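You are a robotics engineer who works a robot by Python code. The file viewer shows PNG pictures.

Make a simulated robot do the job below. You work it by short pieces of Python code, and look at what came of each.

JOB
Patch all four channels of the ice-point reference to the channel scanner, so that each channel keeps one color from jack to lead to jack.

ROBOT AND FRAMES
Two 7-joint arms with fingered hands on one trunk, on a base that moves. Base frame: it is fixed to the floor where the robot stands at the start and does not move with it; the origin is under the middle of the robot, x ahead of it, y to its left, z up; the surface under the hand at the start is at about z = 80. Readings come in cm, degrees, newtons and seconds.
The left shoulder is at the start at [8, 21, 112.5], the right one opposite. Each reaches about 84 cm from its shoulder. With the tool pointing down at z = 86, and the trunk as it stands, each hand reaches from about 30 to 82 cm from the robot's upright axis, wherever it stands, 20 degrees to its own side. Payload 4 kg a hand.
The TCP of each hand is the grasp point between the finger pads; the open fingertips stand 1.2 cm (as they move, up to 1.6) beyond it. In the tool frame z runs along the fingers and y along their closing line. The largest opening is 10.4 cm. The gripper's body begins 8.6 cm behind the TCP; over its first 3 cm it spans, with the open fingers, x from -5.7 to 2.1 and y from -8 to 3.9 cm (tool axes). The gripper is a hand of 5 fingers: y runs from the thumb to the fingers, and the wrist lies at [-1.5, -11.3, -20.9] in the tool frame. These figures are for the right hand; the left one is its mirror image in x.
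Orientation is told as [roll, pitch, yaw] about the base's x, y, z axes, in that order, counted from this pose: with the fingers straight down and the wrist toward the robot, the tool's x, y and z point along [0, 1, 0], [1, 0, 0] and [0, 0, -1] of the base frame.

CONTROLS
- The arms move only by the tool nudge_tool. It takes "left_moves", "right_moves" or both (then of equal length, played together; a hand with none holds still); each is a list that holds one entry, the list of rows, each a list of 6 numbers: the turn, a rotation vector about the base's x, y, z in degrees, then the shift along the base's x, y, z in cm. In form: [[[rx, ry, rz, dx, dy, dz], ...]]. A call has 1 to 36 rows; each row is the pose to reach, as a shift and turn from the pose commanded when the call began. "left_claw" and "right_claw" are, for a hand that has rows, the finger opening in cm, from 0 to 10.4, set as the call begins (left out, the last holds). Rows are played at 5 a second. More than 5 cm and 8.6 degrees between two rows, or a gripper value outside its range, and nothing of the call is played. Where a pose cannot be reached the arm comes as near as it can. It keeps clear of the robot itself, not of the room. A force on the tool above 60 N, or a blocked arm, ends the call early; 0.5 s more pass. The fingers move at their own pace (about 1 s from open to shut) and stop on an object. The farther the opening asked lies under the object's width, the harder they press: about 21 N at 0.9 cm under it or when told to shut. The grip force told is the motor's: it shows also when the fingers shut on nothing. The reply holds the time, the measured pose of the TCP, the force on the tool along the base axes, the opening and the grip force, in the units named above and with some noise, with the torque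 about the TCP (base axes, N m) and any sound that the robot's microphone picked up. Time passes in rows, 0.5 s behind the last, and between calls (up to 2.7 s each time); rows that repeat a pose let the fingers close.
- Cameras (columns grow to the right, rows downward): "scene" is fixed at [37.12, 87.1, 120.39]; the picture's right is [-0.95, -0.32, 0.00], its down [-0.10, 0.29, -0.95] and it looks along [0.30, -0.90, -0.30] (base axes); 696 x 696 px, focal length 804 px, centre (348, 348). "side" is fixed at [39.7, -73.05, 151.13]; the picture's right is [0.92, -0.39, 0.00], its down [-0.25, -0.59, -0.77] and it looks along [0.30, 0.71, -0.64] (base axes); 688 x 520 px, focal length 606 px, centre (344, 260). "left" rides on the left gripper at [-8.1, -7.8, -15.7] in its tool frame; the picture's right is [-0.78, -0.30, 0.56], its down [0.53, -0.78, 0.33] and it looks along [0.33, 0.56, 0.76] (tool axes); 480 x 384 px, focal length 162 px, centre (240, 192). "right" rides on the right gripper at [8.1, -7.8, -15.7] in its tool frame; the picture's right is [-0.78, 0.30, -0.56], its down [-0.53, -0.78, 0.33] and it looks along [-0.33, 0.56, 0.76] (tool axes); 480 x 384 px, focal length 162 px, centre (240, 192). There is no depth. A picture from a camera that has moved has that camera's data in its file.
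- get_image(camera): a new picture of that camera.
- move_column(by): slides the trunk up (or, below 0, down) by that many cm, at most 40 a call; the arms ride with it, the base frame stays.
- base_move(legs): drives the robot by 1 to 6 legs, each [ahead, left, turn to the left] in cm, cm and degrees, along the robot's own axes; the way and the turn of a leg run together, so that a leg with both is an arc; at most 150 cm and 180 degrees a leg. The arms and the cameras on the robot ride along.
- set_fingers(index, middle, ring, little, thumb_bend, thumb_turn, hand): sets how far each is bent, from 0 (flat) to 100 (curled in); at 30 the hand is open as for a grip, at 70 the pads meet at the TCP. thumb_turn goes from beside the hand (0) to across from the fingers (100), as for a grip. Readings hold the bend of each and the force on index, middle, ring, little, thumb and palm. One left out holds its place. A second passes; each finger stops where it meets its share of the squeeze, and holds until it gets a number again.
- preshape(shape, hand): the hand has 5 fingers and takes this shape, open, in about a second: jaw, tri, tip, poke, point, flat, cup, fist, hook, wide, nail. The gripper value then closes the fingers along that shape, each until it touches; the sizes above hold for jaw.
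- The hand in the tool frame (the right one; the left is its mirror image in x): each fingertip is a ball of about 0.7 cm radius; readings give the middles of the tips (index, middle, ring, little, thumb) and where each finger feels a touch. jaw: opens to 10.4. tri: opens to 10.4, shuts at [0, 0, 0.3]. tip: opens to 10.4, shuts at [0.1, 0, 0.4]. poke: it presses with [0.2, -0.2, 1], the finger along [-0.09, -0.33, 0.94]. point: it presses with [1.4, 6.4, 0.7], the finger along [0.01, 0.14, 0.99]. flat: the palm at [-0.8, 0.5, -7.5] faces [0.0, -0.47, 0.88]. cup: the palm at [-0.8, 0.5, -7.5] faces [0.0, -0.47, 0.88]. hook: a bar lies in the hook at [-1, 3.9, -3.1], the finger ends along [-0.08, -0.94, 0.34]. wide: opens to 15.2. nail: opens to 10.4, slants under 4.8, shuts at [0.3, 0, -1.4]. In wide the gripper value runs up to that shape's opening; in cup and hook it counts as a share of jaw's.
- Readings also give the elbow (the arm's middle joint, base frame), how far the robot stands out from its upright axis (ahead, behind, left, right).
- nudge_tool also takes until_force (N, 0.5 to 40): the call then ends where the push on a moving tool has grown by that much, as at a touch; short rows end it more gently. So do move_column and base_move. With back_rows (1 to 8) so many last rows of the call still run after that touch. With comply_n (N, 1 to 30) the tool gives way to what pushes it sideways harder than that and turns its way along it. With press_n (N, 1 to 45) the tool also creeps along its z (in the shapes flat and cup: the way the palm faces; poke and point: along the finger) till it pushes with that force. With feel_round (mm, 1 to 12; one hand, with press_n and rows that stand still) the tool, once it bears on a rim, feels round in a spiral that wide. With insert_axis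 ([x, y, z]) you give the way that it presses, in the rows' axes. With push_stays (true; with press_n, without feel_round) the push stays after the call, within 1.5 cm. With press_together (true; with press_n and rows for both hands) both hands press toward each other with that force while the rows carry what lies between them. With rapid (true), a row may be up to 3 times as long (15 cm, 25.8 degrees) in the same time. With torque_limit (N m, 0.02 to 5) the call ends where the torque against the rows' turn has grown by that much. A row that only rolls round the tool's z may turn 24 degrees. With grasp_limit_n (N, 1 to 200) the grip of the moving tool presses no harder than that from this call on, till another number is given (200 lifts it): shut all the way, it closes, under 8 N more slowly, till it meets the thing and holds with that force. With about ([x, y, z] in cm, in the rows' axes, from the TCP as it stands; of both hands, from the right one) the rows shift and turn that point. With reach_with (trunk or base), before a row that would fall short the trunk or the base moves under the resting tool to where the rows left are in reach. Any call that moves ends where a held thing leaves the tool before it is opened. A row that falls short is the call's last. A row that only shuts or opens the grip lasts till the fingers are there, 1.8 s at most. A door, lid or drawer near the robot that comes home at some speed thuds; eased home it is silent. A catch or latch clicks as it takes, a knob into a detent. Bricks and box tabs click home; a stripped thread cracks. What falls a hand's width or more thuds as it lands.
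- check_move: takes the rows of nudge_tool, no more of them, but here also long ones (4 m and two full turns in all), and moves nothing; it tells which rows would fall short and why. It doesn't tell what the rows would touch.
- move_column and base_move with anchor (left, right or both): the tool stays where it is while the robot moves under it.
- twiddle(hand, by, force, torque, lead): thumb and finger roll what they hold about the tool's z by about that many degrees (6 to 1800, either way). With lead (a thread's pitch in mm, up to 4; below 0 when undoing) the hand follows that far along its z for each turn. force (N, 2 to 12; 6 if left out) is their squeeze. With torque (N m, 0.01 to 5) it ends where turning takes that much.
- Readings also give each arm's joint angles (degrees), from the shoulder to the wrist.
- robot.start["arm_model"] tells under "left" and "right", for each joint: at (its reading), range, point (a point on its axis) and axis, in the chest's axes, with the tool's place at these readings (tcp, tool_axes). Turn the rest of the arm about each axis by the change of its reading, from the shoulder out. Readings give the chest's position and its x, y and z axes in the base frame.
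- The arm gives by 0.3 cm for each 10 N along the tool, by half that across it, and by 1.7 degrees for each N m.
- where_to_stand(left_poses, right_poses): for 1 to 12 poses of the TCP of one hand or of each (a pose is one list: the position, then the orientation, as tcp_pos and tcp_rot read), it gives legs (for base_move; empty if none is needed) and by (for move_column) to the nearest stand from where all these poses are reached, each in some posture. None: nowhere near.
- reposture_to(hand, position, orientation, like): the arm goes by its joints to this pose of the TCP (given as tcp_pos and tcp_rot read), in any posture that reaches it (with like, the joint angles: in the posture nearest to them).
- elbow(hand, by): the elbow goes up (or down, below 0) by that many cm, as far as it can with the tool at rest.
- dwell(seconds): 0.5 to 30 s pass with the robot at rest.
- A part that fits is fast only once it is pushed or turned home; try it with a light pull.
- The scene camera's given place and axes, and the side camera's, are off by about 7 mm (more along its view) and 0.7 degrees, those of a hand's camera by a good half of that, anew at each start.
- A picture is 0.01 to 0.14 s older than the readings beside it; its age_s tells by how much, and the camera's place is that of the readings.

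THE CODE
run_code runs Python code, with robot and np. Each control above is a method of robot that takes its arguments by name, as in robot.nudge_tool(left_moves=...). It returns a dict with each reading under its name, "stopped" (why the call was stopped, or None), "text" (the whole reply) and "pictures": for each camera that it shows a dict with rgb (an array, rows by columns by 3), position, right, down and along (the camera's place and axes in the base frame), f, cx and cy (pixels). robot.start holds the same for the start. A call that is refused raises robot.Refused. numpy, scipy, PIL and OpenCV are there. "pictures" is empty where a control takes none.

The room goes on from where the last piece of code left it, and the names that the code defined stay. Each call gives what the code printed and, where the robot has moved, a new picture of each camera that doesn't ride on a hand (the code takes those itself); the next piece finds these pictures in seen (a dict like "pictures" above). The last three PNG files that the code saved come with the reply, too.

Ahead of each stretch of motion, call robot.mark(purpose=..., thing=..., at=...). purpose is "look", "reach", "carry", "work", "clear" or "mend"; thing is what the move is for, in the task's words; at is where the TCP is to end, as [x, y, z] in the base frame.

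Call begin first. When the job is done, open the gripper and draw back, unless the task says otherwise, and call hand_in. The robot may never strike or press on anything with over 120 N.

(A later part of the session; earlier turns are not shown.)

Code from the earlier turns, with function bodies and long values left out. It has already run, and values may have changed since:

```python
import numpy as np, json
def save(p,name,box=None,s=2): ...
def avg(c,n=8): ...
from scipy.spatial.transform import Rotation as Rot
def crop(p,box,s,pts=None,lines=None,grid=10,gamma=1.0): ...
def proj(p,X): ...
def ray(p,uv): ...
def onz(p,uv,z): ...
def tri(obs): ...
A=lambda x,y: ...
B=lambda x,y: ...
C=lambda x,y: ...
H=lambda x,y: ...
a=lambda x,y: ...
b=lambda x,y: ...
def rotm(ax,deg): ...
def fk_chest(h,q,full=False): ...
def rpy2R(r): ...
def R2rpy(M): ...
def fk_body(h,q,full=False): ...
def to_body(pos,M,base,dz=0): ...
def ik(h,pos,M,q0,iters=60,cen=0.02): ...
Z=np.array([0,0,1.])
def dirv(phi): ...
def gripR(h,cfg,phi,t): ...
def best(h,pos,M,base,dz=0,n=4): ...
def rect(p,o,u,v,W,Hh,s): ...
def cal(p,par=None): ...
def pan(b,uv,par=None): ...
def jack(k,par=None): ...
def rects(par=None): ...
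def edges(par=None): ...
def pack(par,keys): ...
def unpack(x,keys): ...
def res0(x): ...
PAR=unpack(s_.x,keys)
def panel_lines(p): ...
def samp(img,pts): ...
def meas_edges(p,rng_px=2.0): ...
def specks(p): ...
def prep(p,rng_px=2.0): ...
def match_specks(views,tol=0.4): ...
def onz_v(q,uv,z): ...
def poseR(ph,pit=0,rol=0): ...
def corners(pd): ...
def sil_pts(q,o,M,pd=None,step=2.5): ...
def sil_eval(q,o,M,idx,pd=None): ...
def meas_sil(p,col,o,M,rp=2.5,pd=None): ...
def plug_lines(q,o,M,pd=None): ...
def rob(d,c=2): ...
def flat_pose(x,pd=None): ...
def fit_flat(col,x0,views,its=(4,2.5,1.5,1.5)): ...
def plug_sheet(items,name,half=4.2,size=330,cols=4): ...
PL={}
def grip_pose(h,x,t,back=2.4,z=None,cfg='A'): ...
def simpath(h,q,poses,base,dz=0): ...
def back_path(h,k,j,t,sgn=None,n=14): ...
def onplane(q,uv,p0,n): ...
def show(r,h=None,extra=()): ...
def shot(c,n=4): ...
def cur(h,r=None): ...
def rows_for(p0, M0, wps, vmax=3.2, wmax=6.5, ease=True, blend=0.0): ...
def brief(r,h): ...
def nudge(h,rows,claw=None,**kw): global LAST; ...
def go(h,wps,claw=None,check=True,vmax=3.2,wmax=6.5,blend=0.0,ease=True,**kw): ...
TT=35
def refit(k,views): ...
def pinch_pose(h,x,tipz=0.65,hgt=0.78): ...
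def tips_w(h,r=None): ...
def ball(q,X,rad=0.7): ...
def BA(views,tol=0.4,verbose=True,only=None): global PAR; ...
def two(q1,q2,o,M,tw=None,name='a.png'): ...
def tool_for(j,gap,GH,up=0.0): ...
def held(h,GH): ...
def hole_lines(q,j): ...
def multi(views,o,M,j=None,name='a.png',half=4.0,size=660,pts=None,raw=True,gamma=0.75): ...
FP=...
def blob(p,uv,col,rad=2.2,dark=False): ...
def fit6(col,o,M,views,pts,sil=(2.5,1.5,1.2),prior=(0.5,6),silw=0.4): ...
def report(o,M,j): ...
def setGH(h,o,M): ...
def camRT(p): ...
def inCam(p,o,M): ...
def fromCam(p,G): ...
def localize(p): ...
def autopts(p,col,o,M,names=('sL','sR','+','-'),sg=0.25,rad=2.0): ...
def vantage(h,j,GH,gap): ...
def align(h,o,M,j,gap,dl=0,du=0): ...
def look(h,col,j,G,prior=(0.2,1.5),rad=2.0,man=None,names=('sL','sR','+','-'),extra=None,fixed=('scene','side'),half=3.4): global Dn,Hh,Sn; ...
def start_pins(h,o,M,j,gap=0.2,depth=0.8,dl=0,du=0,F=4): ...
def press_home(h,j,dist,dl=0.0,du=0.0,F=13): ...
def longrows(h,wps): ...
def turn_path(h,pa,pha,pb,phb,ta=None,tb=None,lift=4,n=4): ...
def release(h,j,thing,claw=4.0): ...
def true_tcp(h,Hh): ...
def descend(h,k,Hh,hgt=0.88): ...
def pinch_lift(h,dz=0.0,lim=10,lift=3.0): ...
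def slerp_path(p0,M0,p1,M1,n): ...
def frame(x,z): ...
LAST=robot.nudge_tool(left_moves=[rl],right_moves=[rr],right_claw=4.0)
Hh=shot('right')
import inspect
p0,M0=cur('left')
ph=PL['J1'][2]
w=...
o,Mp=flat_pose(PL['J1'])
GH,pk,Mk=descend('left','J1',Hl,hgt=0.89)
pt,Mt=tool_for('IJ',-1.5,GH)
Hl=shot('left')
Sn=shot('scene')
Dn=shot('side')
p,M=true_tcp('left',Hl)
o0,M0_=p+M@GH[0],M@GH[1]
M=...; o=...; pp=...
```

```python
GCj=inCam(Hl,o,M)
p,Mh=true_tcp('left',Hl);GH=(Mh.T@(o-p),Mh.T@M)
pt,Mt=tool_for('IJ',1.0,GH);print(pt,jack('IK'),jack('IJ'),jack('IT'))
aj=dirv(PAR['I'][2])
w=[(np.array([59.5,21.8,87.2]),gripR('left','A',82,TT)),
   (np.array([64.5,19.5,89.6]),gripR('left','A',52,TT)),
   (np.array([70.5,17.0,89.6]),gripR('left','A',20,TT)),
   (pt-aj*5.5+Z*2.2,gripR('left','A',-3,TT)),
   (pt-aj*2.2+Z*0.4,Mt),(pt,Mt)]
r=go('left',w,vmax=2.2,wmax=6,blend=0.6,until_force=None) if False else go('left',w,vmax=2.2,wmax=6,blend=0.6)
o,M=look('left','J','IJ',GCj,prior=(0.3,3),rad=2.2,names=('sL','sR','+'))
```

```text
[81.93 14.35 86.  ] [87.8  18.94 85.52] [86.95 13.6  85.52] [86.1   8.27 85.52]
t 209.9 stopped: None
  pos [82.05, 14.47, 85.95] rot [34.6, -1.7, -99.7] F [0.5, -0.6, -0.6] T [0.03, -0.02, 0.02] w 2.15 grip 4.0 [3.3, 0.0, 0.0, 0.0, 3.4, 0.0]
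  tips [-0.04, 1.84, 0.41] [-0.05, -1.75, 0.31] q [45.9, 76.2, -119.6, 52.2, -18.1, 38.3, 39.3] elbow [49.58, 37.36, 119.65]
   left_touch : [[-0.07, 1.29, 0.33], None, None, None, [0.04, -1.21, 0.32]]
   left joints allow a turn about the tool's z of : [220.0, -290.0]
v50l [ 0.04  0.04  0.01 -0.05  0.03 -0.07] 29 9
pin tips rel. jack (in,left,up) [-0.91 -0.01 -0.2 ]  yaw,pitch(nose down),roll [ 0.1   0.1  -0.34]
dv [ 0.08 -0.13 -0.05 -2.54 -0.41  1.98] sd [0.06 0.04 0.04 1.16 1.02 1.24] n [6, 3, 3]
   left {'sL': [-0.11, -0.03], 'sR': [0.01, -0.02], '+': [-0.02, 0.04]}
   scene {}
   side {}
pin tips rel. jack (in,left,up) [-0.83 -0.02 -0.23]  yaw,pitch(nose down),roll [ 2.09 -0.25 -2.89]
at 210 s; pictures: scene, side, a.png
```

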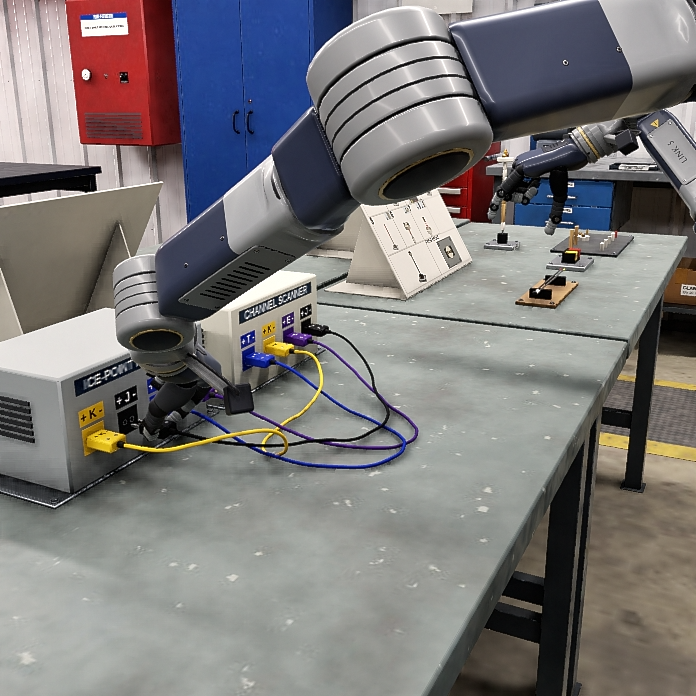

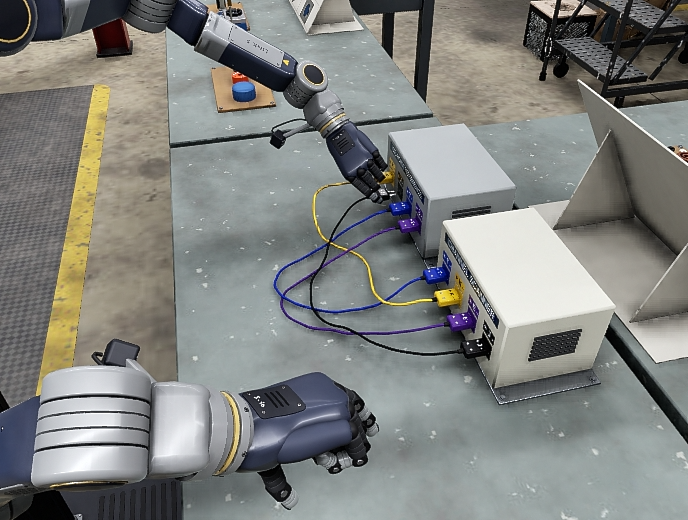

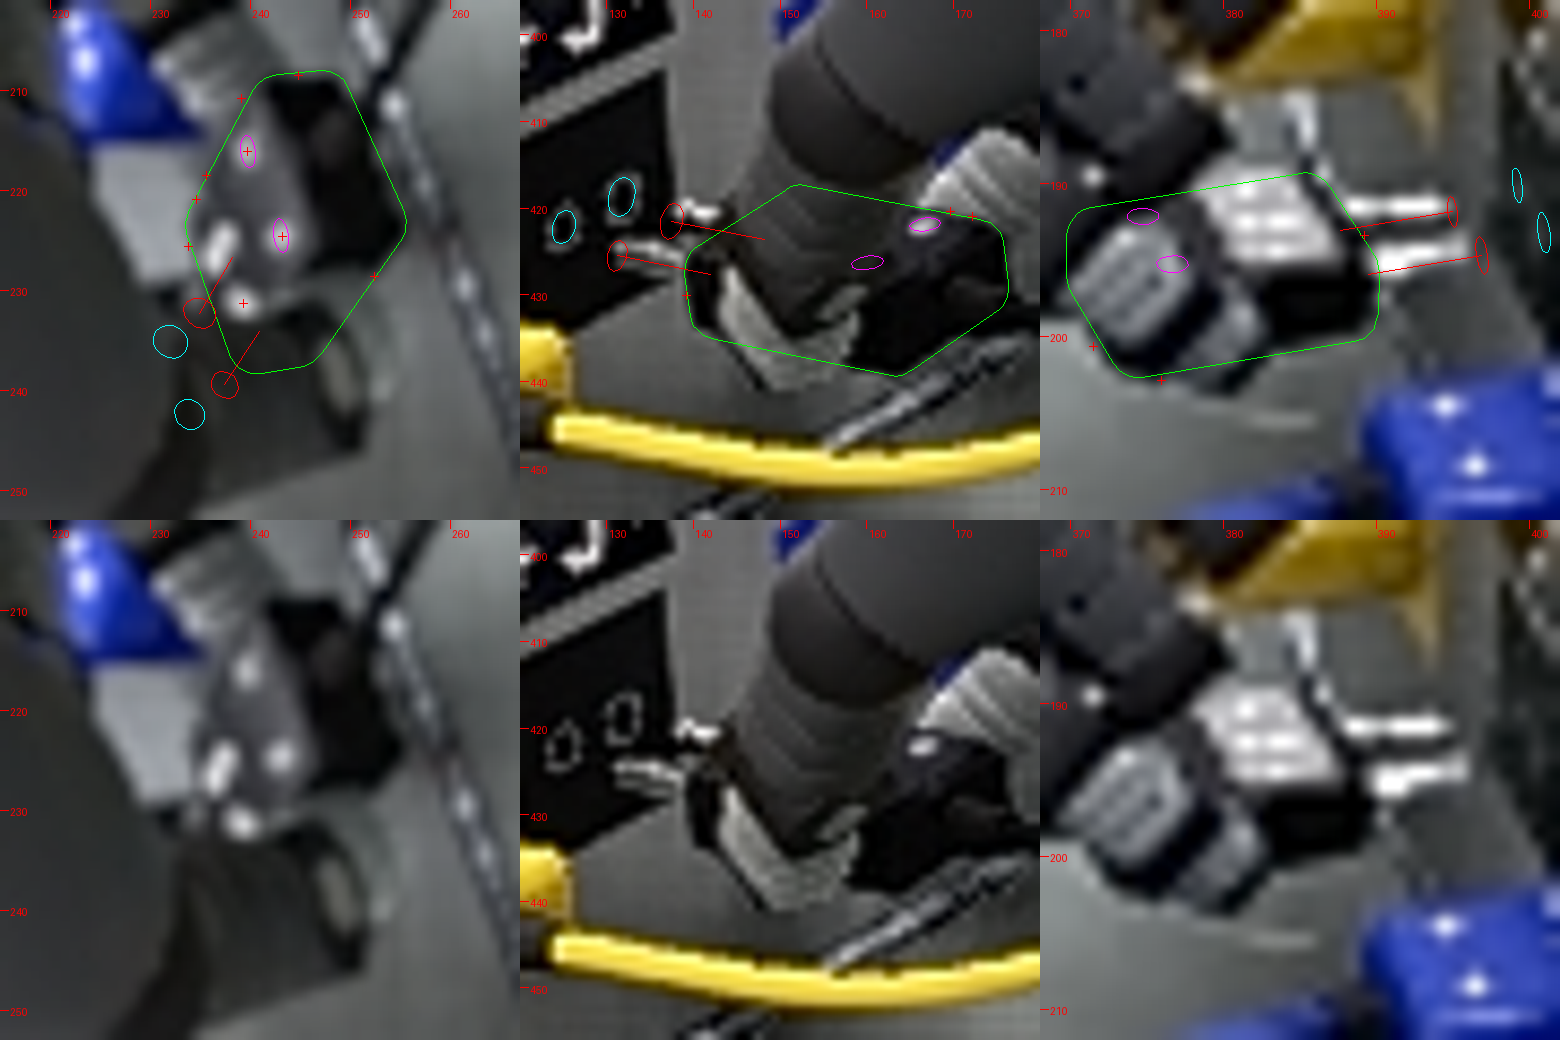

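```python
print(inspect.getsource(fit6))
o1,M1=fromCam(Hh,GCj)
hp=autopts(Hh,'J',o,M,names=('sL','sR','+'),rad=2.2)
sp={'pL':(131.4,425.0),'pR':(138.3,420.9),'sR':(166.5,422.0)}
dp={'pL':(394.6,191.4),'pR':(395.9,194.4)}
o,M,pp=fit6('J',o1,M1,[Hh,Sn,Dn],[hp,sp,dp],prior=(0.3,3));report(o,M,'IJ')
multi([Hh,Sn,Dn],o,M,'IJ',size=520,half=3.4,pts=pp)
```

```text
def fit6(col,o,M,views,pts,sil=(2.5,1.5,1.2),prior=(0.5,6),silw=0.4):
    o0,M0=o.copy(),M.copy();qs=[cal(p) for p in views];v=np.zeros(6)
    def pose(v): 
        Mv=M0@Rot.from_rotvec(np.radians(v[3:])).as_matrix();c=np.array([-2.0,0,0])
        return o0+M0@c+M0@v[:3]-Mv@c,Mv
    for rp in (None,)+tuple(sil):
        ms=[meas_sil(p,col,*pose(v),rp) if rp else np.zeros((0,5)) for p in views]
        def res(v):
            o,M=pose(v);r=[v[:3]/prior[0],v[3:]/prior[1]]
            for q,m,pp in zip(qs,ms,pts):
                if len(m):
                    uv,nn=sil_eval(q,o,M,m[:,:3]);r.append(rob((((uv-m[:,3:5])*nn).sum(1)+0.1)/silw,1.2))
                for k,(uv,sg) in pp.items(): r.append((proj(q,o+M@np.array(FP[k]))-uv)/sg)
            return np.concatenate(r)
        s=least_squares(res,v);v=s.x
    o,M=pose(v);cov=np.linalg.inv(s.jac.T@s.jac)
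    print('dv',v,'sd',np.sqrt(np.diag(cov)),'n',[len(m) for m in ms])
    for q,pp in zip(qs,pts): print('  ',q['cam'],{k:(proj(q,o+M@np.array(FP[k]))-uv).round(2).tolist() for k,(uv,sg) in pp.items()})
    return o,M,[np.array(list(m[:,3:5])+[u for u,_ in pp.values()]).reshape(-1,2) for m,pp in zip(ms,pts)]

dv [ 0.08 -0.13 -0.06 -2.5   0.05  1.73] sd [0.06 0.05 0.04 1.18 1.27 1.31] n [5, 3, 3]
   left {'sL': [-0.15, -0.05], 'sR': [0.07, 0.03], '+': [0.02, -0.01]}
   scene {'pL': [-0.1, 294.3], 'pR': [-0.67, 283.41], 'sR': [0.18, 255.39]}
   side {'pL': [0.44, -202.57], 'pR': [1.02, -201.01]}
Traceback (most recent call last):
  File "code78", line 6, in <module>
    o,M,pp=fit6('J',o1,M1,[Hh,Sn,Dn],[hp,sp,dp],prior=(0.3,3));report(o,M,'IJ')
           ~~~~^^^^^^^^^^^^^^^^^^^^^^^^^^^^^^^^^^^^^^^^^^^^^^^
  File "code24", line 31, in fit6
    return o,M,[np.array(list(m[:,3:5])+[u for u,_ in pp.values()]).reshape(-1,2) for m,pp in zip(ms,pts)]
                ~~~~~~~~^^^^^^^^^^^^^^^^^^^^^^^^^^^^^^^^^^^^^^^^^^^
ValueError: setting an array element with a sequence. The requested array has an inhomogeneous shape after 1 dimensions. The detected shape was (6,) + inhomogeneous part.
at 210 s; pictures: none, as the robot has not moved
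```

```python
A=np.array
sp={'pL':(A([131.4,425.0]),0.5),'pR':(A([138.3,420.9]),0.6),'sR':(A([166.5,422.0]),0.4)}
dp={'pL':(A([394.7,191.5]),0.5),'pR':(A([396.0,194.5]),0.5)}
o,M,pp=fit6('J',o1,M1,[Hh,Sn,Dn],[hp,sp,dp],prior=(0.3,3));report(o,M,'IJ')
multi([Hh,Sn,Dn],o,M,'IJ',size=520,half=3.4,pts=pp)
```

```text
dv [ 0.02 -0.08 -0.01 -2.51 -0.77  1.4 ] sd [0.03 0.03 0.02 1.05 0.55 0.69] n [6, 2, 4]
   left {'sL': [-0.08, 0.03], 'sR': [0.14, 0.04], '+': [-0.11, 0.06]}
   scene {'pL': [0.1, 0.13], 'pR': [-0.42, 0.25], 'sR': [0.45, -0.11]}
   side {'pL': [0.01, 0.11], 'pR': [0.56, -0.04]}
pin tips rel. jack (in,left,up) [-0.89 -0.01 -0.17]  yaw,pitch(nose down),roll [ 1.52 -0.63 -2.86]
at 210 s; pictures: a.png
```

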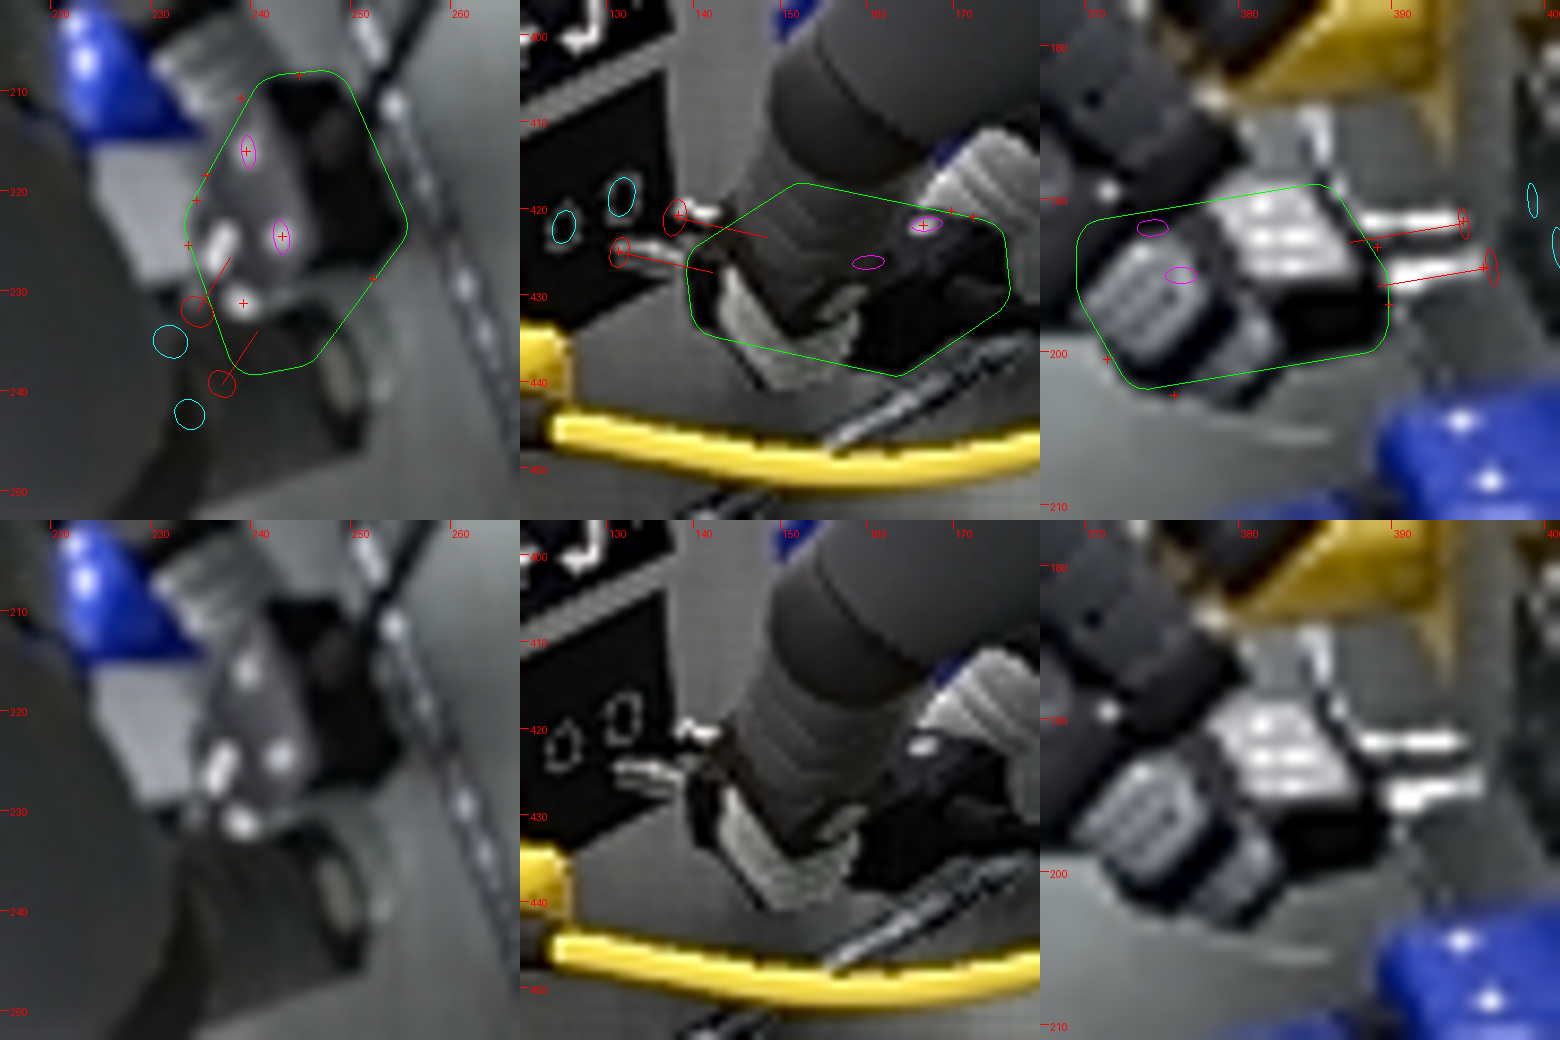

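```python
GCj=inCam(Hh,o,M)
robot.mark(purpose='work',thing='second black plug into the black jack of the reference',at=[float(v) for v in cur('left')[0]+aj*2.4+Z*0.17])
r=start_pins('left',o,M,'IJ',gap=0.3)
o,M=look('left','J','IJ',GCj,prior=(0.2,2),rad=2.2,names=('sL','sR','+'))
```

```text
t 212.7 stopped: stopped in row 10 (left hand): the force on the tool changed by as much as was asked; the commanded pose now lies on the row's line, as far along as the tool got
  pos [83.58, 14.16, 86.14] rot [33.8, 0.7, -101.3] F [-2.0, 1.5, 0.7] T [-0.03, 0.01, 0.03] w 2.23 grip 7.8 [7.4, 0.0, 0.0, 0.1, 7.9, 0.0]
  tips [0.03, 1.71, 0.42] [-0.04, -1.77, 0.33] q [41.6, 77.3, -120.3, 47.1, -18.8, 40.9, 40.8] elbow [51.06, 35.6, 120.29]
   left_touch : [[-0.12, 1.25, 0.41], None, None, None, [-0.01, -1.31, 0.29]]
   left joints allow a turn about the tool's z of : [220.0, -270.0]
   stopped in row 10 (left hand) : the force on the tool changed by as much as was asked; the commanded pose now lies on the row's line, as far along as the tool got
v51l [-0.06 -0.11 -0.1   0.07  0.02 -0.  ] 24 7
pin tips rel. jack (in,left,up) [ 0.63 -0.08  0.04]  yaw,pitch(nose down),roll [-0.06  0.09 -0.3 ]
dv [-0.13  0.06  0.05 -0.56  0.23  0.34] sd [0.06 0.04 0.04 1.11 1.2  1.22] n [4, 3, 2]
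   left {'sL': [-0.06, -0.05], 'sR': [0.0, 0.13], '+': [-0.03, -0.04]}
   scene {}
   side {}
pin tips rel. jack (in,left,up) [0.5  0.   0.07]  yaw,pitch(nose down),roll [ 0.28  0.32 -0.86]
at 213 s; pictures: scene, side, a.png
```

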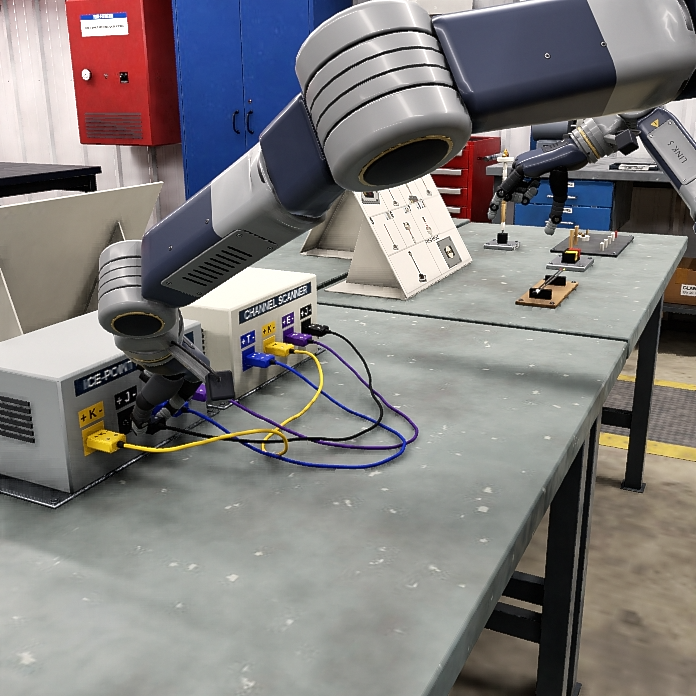

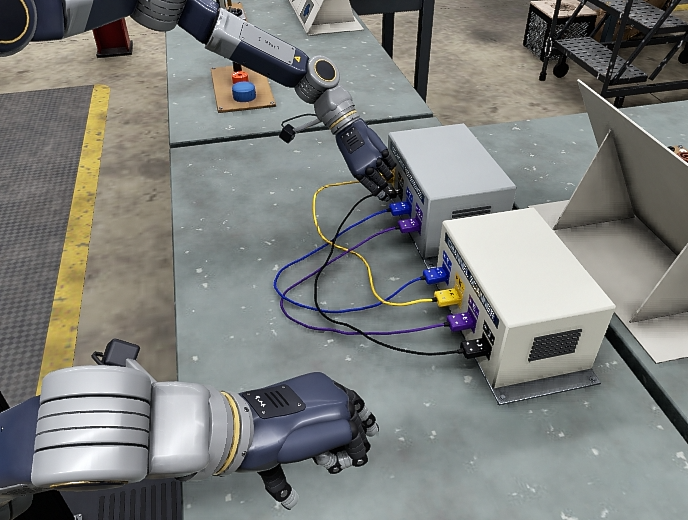

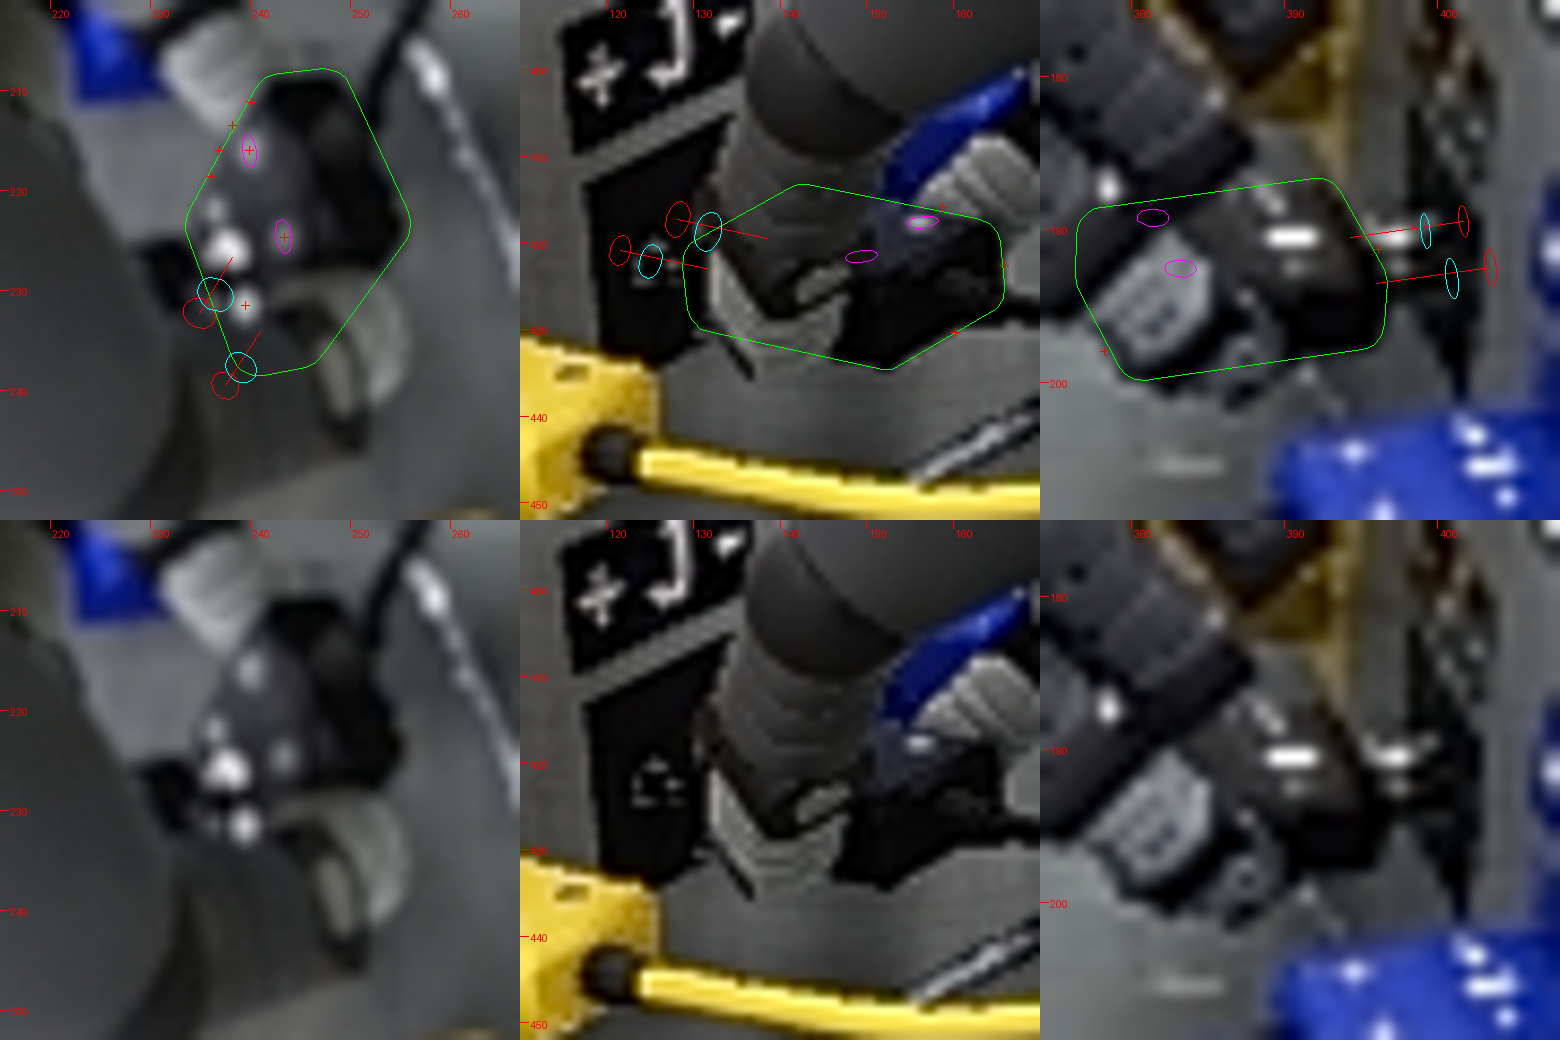

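```python
r=press_home('left','IJ',2.2,dl=0.17,F=16)
print(r.get('heard'))
o,M=look('left','J','IJ',GCj,prior=(0.6,3),rad=2.5,names=('sL','sR'))
```

```text
t 215.8 stopped: stopped in row 13 (left hand): the force on the tool changed by as much as was asked; the commanded pose now lies on the row's line, as far along as the tool got
  pos [84.7, 14.05, 86.15] rot [33.5, 1.1, -101.8] F [-4.1, 0.7, 1.0] T [-0.04, 0.04, 0.08] w 2.07 grip 21.2 [20.6, 0.1, 0.0, 0.0, 21.4, 0.0]
  tips [-0.18, 1.66, 0.47] [-0.13, -1.66, 0.28] q [38.8, 76.6, -119.6, 42.1, -18.8, 43.6, 40.8] elbow [51.8, 34.18, 119.83]
   left_touch : [[-0.32, 1.27, 0.35], None, None, None, [-0.28, -1.19, 0.25]]
   left joints allow a turn about the tool's z of : [220.0, -270.0]
   heard : snap
   stopped in row 13 (left hand) : the force on the tool changed by as much as was asked; the commanded pose now lies on the row's line, as far along as the tool got
snap
v52l [ 0.02 -0.05 -0.01 -0.08  0.04 -0.14] 24 9
pin tips rel. jack (in,left,up) [ 1.77 -0.08 -0.06]  yaw,pitch(nose down),roll [-0.6   0.36 -0.01]
dv [-0.36  0.04 -0.03 -0.09 -0.62  1.04] sd [0.1  0.08 0.07 1.58 2.69 2.24] n [1, 2, 1]
   left {'sL': [0.04, 0.12], 'sR': [-0.13, -0.14]}
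   scene {}
   side {}
pin tips rel. jack (in,left,up) [ 1.41  0.03 -0.04]  yaw,pitch(nose down),roll [ 0.44 -0.26 -0.09]
at 216 s; pictures: scene, side, a.png
```

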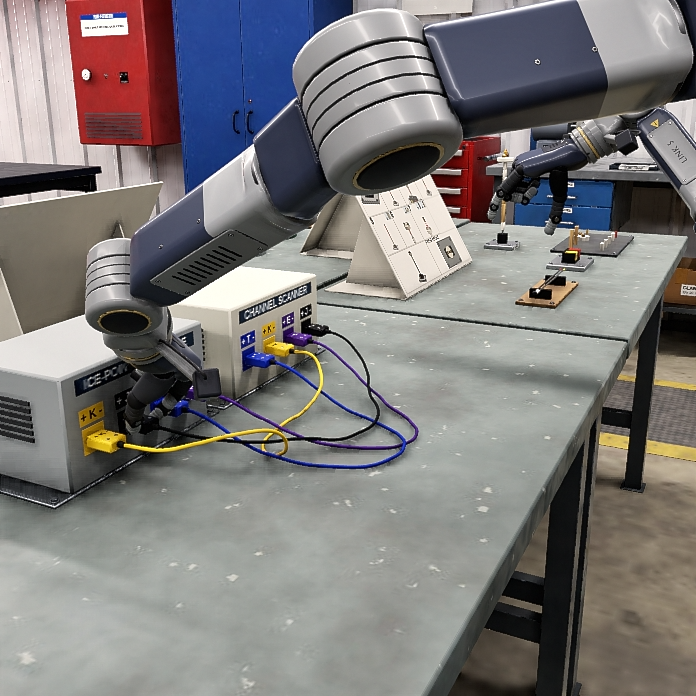

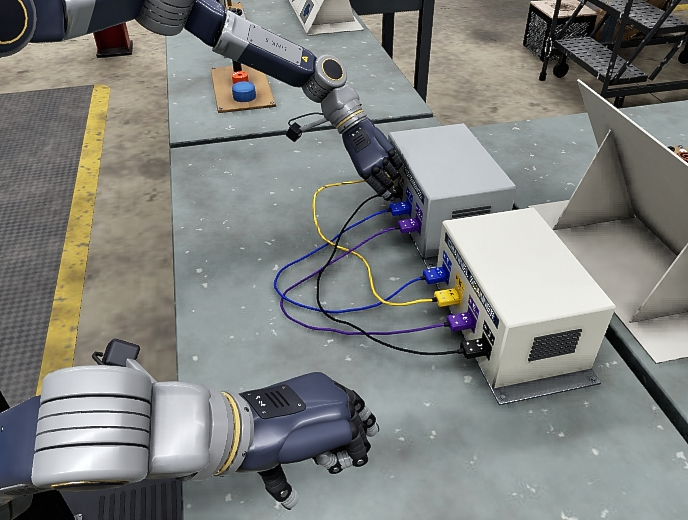

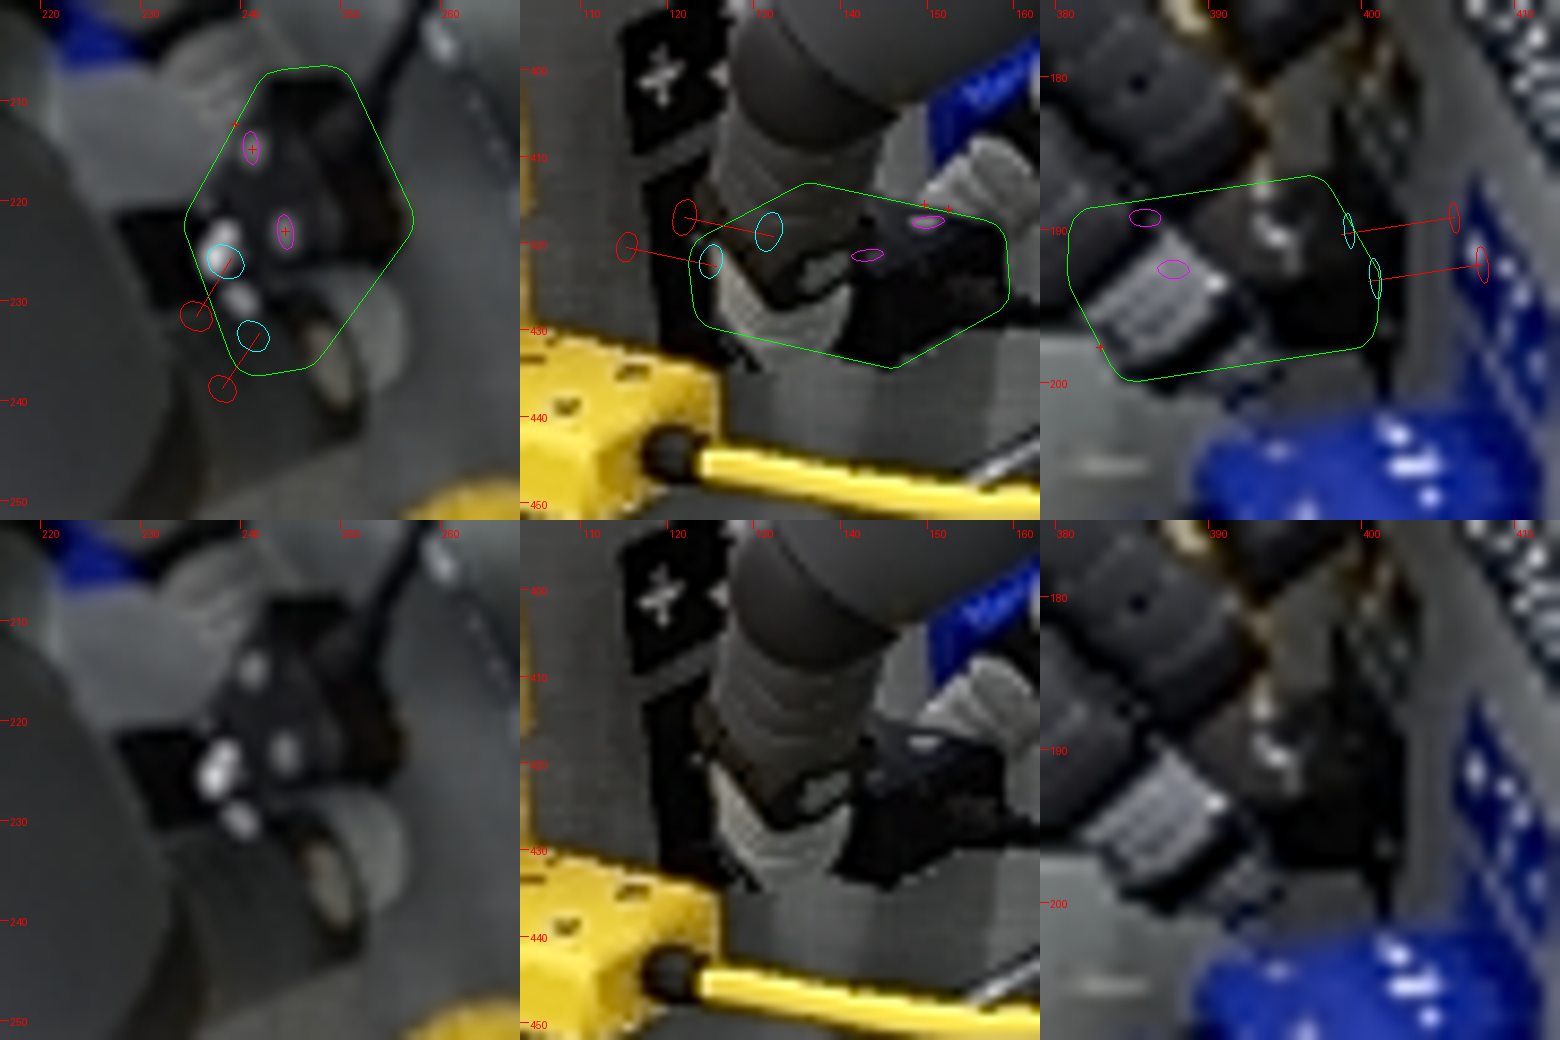

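```python
Mj=poseR(PAR['I'][2]);q=cal(Sn)
for d in (0,0.1,0.2,0.3): print(d,proj(q,jack('IJ')-aj*d+Mj@np.array(FP['sR'])),proj(cal(Hh),jack('IJ')-aj*d+Mj@np.array(FP['sR'])),proj(cal(Hh),jack('IJ')-aj*d+Mj@np.array(FP['sL'])))
print(autopts(Sn,'J',jack('IJ'),Mj,names=('sR',),rad=2.5),autopts(Hh,'J',jack('IJ'),Mj,names=('sR','sL'),rad=2.5))
multi([Hh,Sn,Dn],jack('IJ'),Mj,None,size=520,half=3.4,gamma=0.55)
```

```text
0 [149.48 417.04] [240.45 215.24] [243.84 223.75]
0.1 [150.18 417.19] [240.73 214.76] [244.13 223.29]
0.2 [150.88 417.34] [241.   214.29] [244.43 222.83]
0.3 [151.58 417.49] [241.27 213.81] [244.73 222.36]
{} {'sR': (array([241.25, 214.94]), 0.25), 'sL': (array([244.54, 223.15]), 0.25)}
at 216 s; pictures: a.png
```

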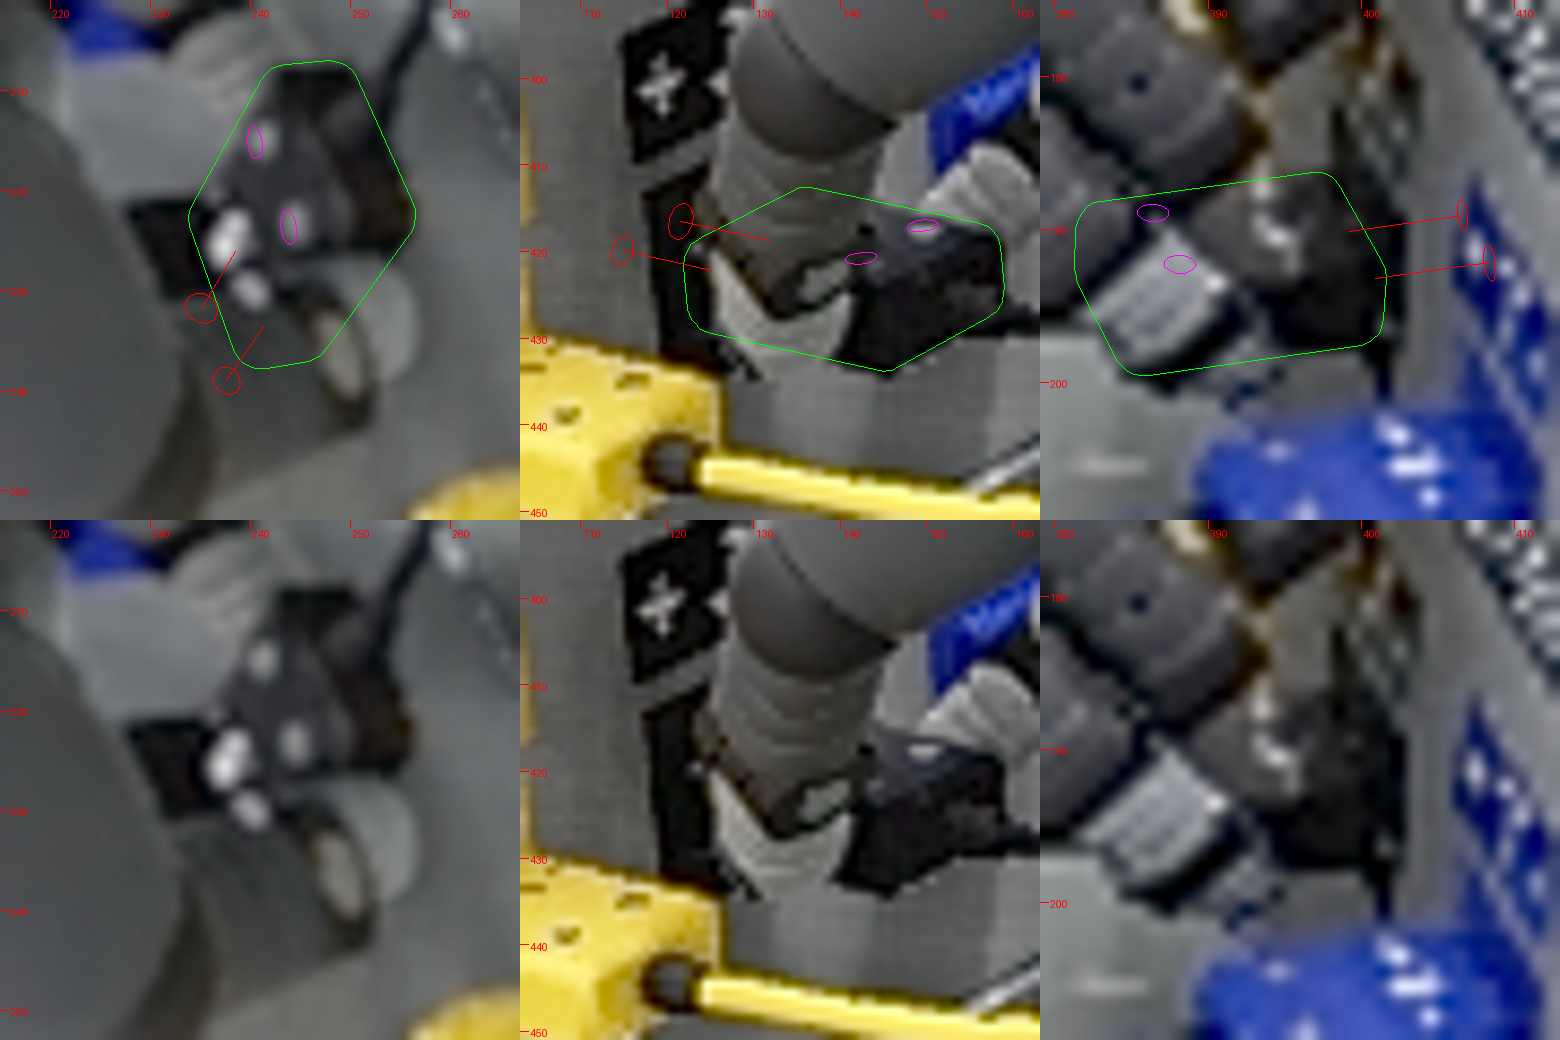

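```python
r=release('left','IJ','black plug in the reference',claw=3.7)
p0,M0=cur('left');pe=np.array([58.,33.,103.])
robot.mark(purpose='clear',thing='black plug in the reference',at=[float(v) for v in pe])
r=go('left',[(p0-aj*4+Z*4.5,M0),(pe,M0)],claw=8.0,blend=0.6)
Sn=shot('scene');Dn=shot('side')
for j in ['IK','IJ','IT','IE','ST','SK','SE','SJ']:
    try:
        Mj=poseR(PAR[j[0]][2]);oj=jack(j)
        o,M,pp=fit6(j[1],oj,Mj,[Sn,Dn],[autopts(Sn,j[1],oj,Mj,names=('sL','sR'),rad=2.5),{}]);print(j,end=' ');report(o,M,j)
    except Exception as e: print(j,e)
crop(cal(Sn),(60,290,440,480),4).save('a.png')
crop(cal(Dn),(260,150,520,380),5).save('b.png')
```

```text
t 217.5 stopped: None
  pos [82.42, 14.47, 89.19] rot [33.7, 1.3, -101.5] F [-0.5, 0.4, 0.6] T [-0.03, 0.01, -0.02] w 3.72 grip 0.0 [0.0, 0.1, 0.0, 0.1, 0.1, 0.0]
  tips [0.02, 2.62, 0.42] [-0.03, -2.56, 0.18] q [44.8, 82.4, -121.2, 54.7, -19.8, 39.3, 44.4] elbow [50.28, 37.28, 122.94]
   left joints allow a turn about the tool's z of : [220.0, -270.0]
t 220.7 stopped: None
  pos [58.13, 32.84, 102.99] rot [34.0, 1.1, -101.5] F [0.2, -0.8, 0.2] T [0.01, 0.05, 0.02] w 7.92 grip 0.0 [0.0, 0.0, 0.1, 0.0, 0.0, 0.1]
  tips [0.01, 4.7, 0.41] [0.04, -4.8, 0.31] q [104.9, 102.2, -110.9, 98.5, -27.3, 57.7, 39.3] elbow [22.08, 47.12, 133.17]
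   left joints allow a turn about the tool's z of : [0.0, 0.0]
dv [ 0.12  0.02  0.01 -7.59 -1.    4.49] sd [0.04 0.03 0.02 1.1  1.34 1.52] n [15, 12]
   scene {'sL': [0.06, -0.89], 'sR': [-0.13, 0.82]}
   side {}
IK pin tips rel. jack (in,left,up) [1.61 0.3  0.05]  yaw,pitch(nose down),roll [ 4.54 -0.7  -7.62]
dv [-0.02  0.06  0.01 -0.09 -2.38 -2.51] sd [0.04 0.04 0.02 1.44 1.51 1.63] n [4, 6]
   scene {'sL': [0.16, -0.06], 'sR': [-0.17, 0.1]}
   side {}
IJ pin tips rel. jack (in,left,up) [ 1.47 -0.1   0.16]  yaw,pitch(nose down),roll [-2.51 -2.39 -0.04]
dv [-0.01  0.    0.01  0.08 -1.37 -1.4 ] sd [0.04 0.03 0.02 1.05 1.09 1.41] n [14, 12]
   scene {'sL': [-0.03, -0.09], 'sR': [-0.13, -0.24]}
   side {}
IT pin tips rel. jack (in,left,up) [ 1.49 -0.08  0.09]  yaw,pitch(nose down),roll [-1.4  -1.37  0.1 ]
dv [-0.01  0.02 -0.01 -0.1  -1.72 -1.81] sd [0.04 0.03 0.01 1.04 1.09 1.44] n [14, 13]
   scene {'sL': [-0.05, -0.39], 'sR': [0.0, -0.16]}
   side {}
IE pin tips rel. jack (in,left,up) [ 1.49 -0.09  0.1 ]  yaw,pitch(nose down),roll [-1.81 -1.72 -0.07]
dv [ 0.39 -0.05 -0.01  0.83  2.19  3.49] sd [0.04 0.05 0.05 2.45 3.67 3.86] n [1, 14]
   scene {'sL': [-0.0, 0.06]}
   side {}
ST pin tips rel. jack (in,left,up) [ 1.89  0.16 -0.14]  yaw,pitch(nose down),roll [3.5  2.16 0.9 ]
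dv [-0.26  0.14 -0.11  0.63  0.59  0.99] sd [0.05 0.06 0.06 1.86 4.2  4.03] n [2, 12]
   scene {'sL': [0.0, -0.09]}
   side {}
SK pin tips rel. jack (in,left,up) [ 1.23  0.2  -0.14]  yaw,pitch(nose down),roll [0.99 0.58 0.64]
dv [-0.01  0.04 -0.02 -1.26  0.18 -1.09] sd [0.03 0.02 0.02 1.36 1.69 1.63] n [9, 15]
   scene {'sL': [-0.13, -0.24], 'sR': [0.1, -0.3]}
   side {}
SE pin tips rel. jack (in,left,up) [ 1.49 -0.02 -0.03]  yaw,pitch(nose down),roll [-1.09  0.16 -1.26]
dv [ 0.01  0.02  0.    2.7  -2.72 -2.81] sd [0.06 0.03 0.02 1.59 1.43 2.06] n [10, 8]
   scene {'sL': [0.02, 0.01]}
   side {}
SJ pin tips rel. jack (in,left,up) [ 1.5  -0.16  0.16]  yaw,pitch(nose down),roll [-2.88 -2.65  2.77]
at 221 s; pictures: scene, side, a.png, b.png
```

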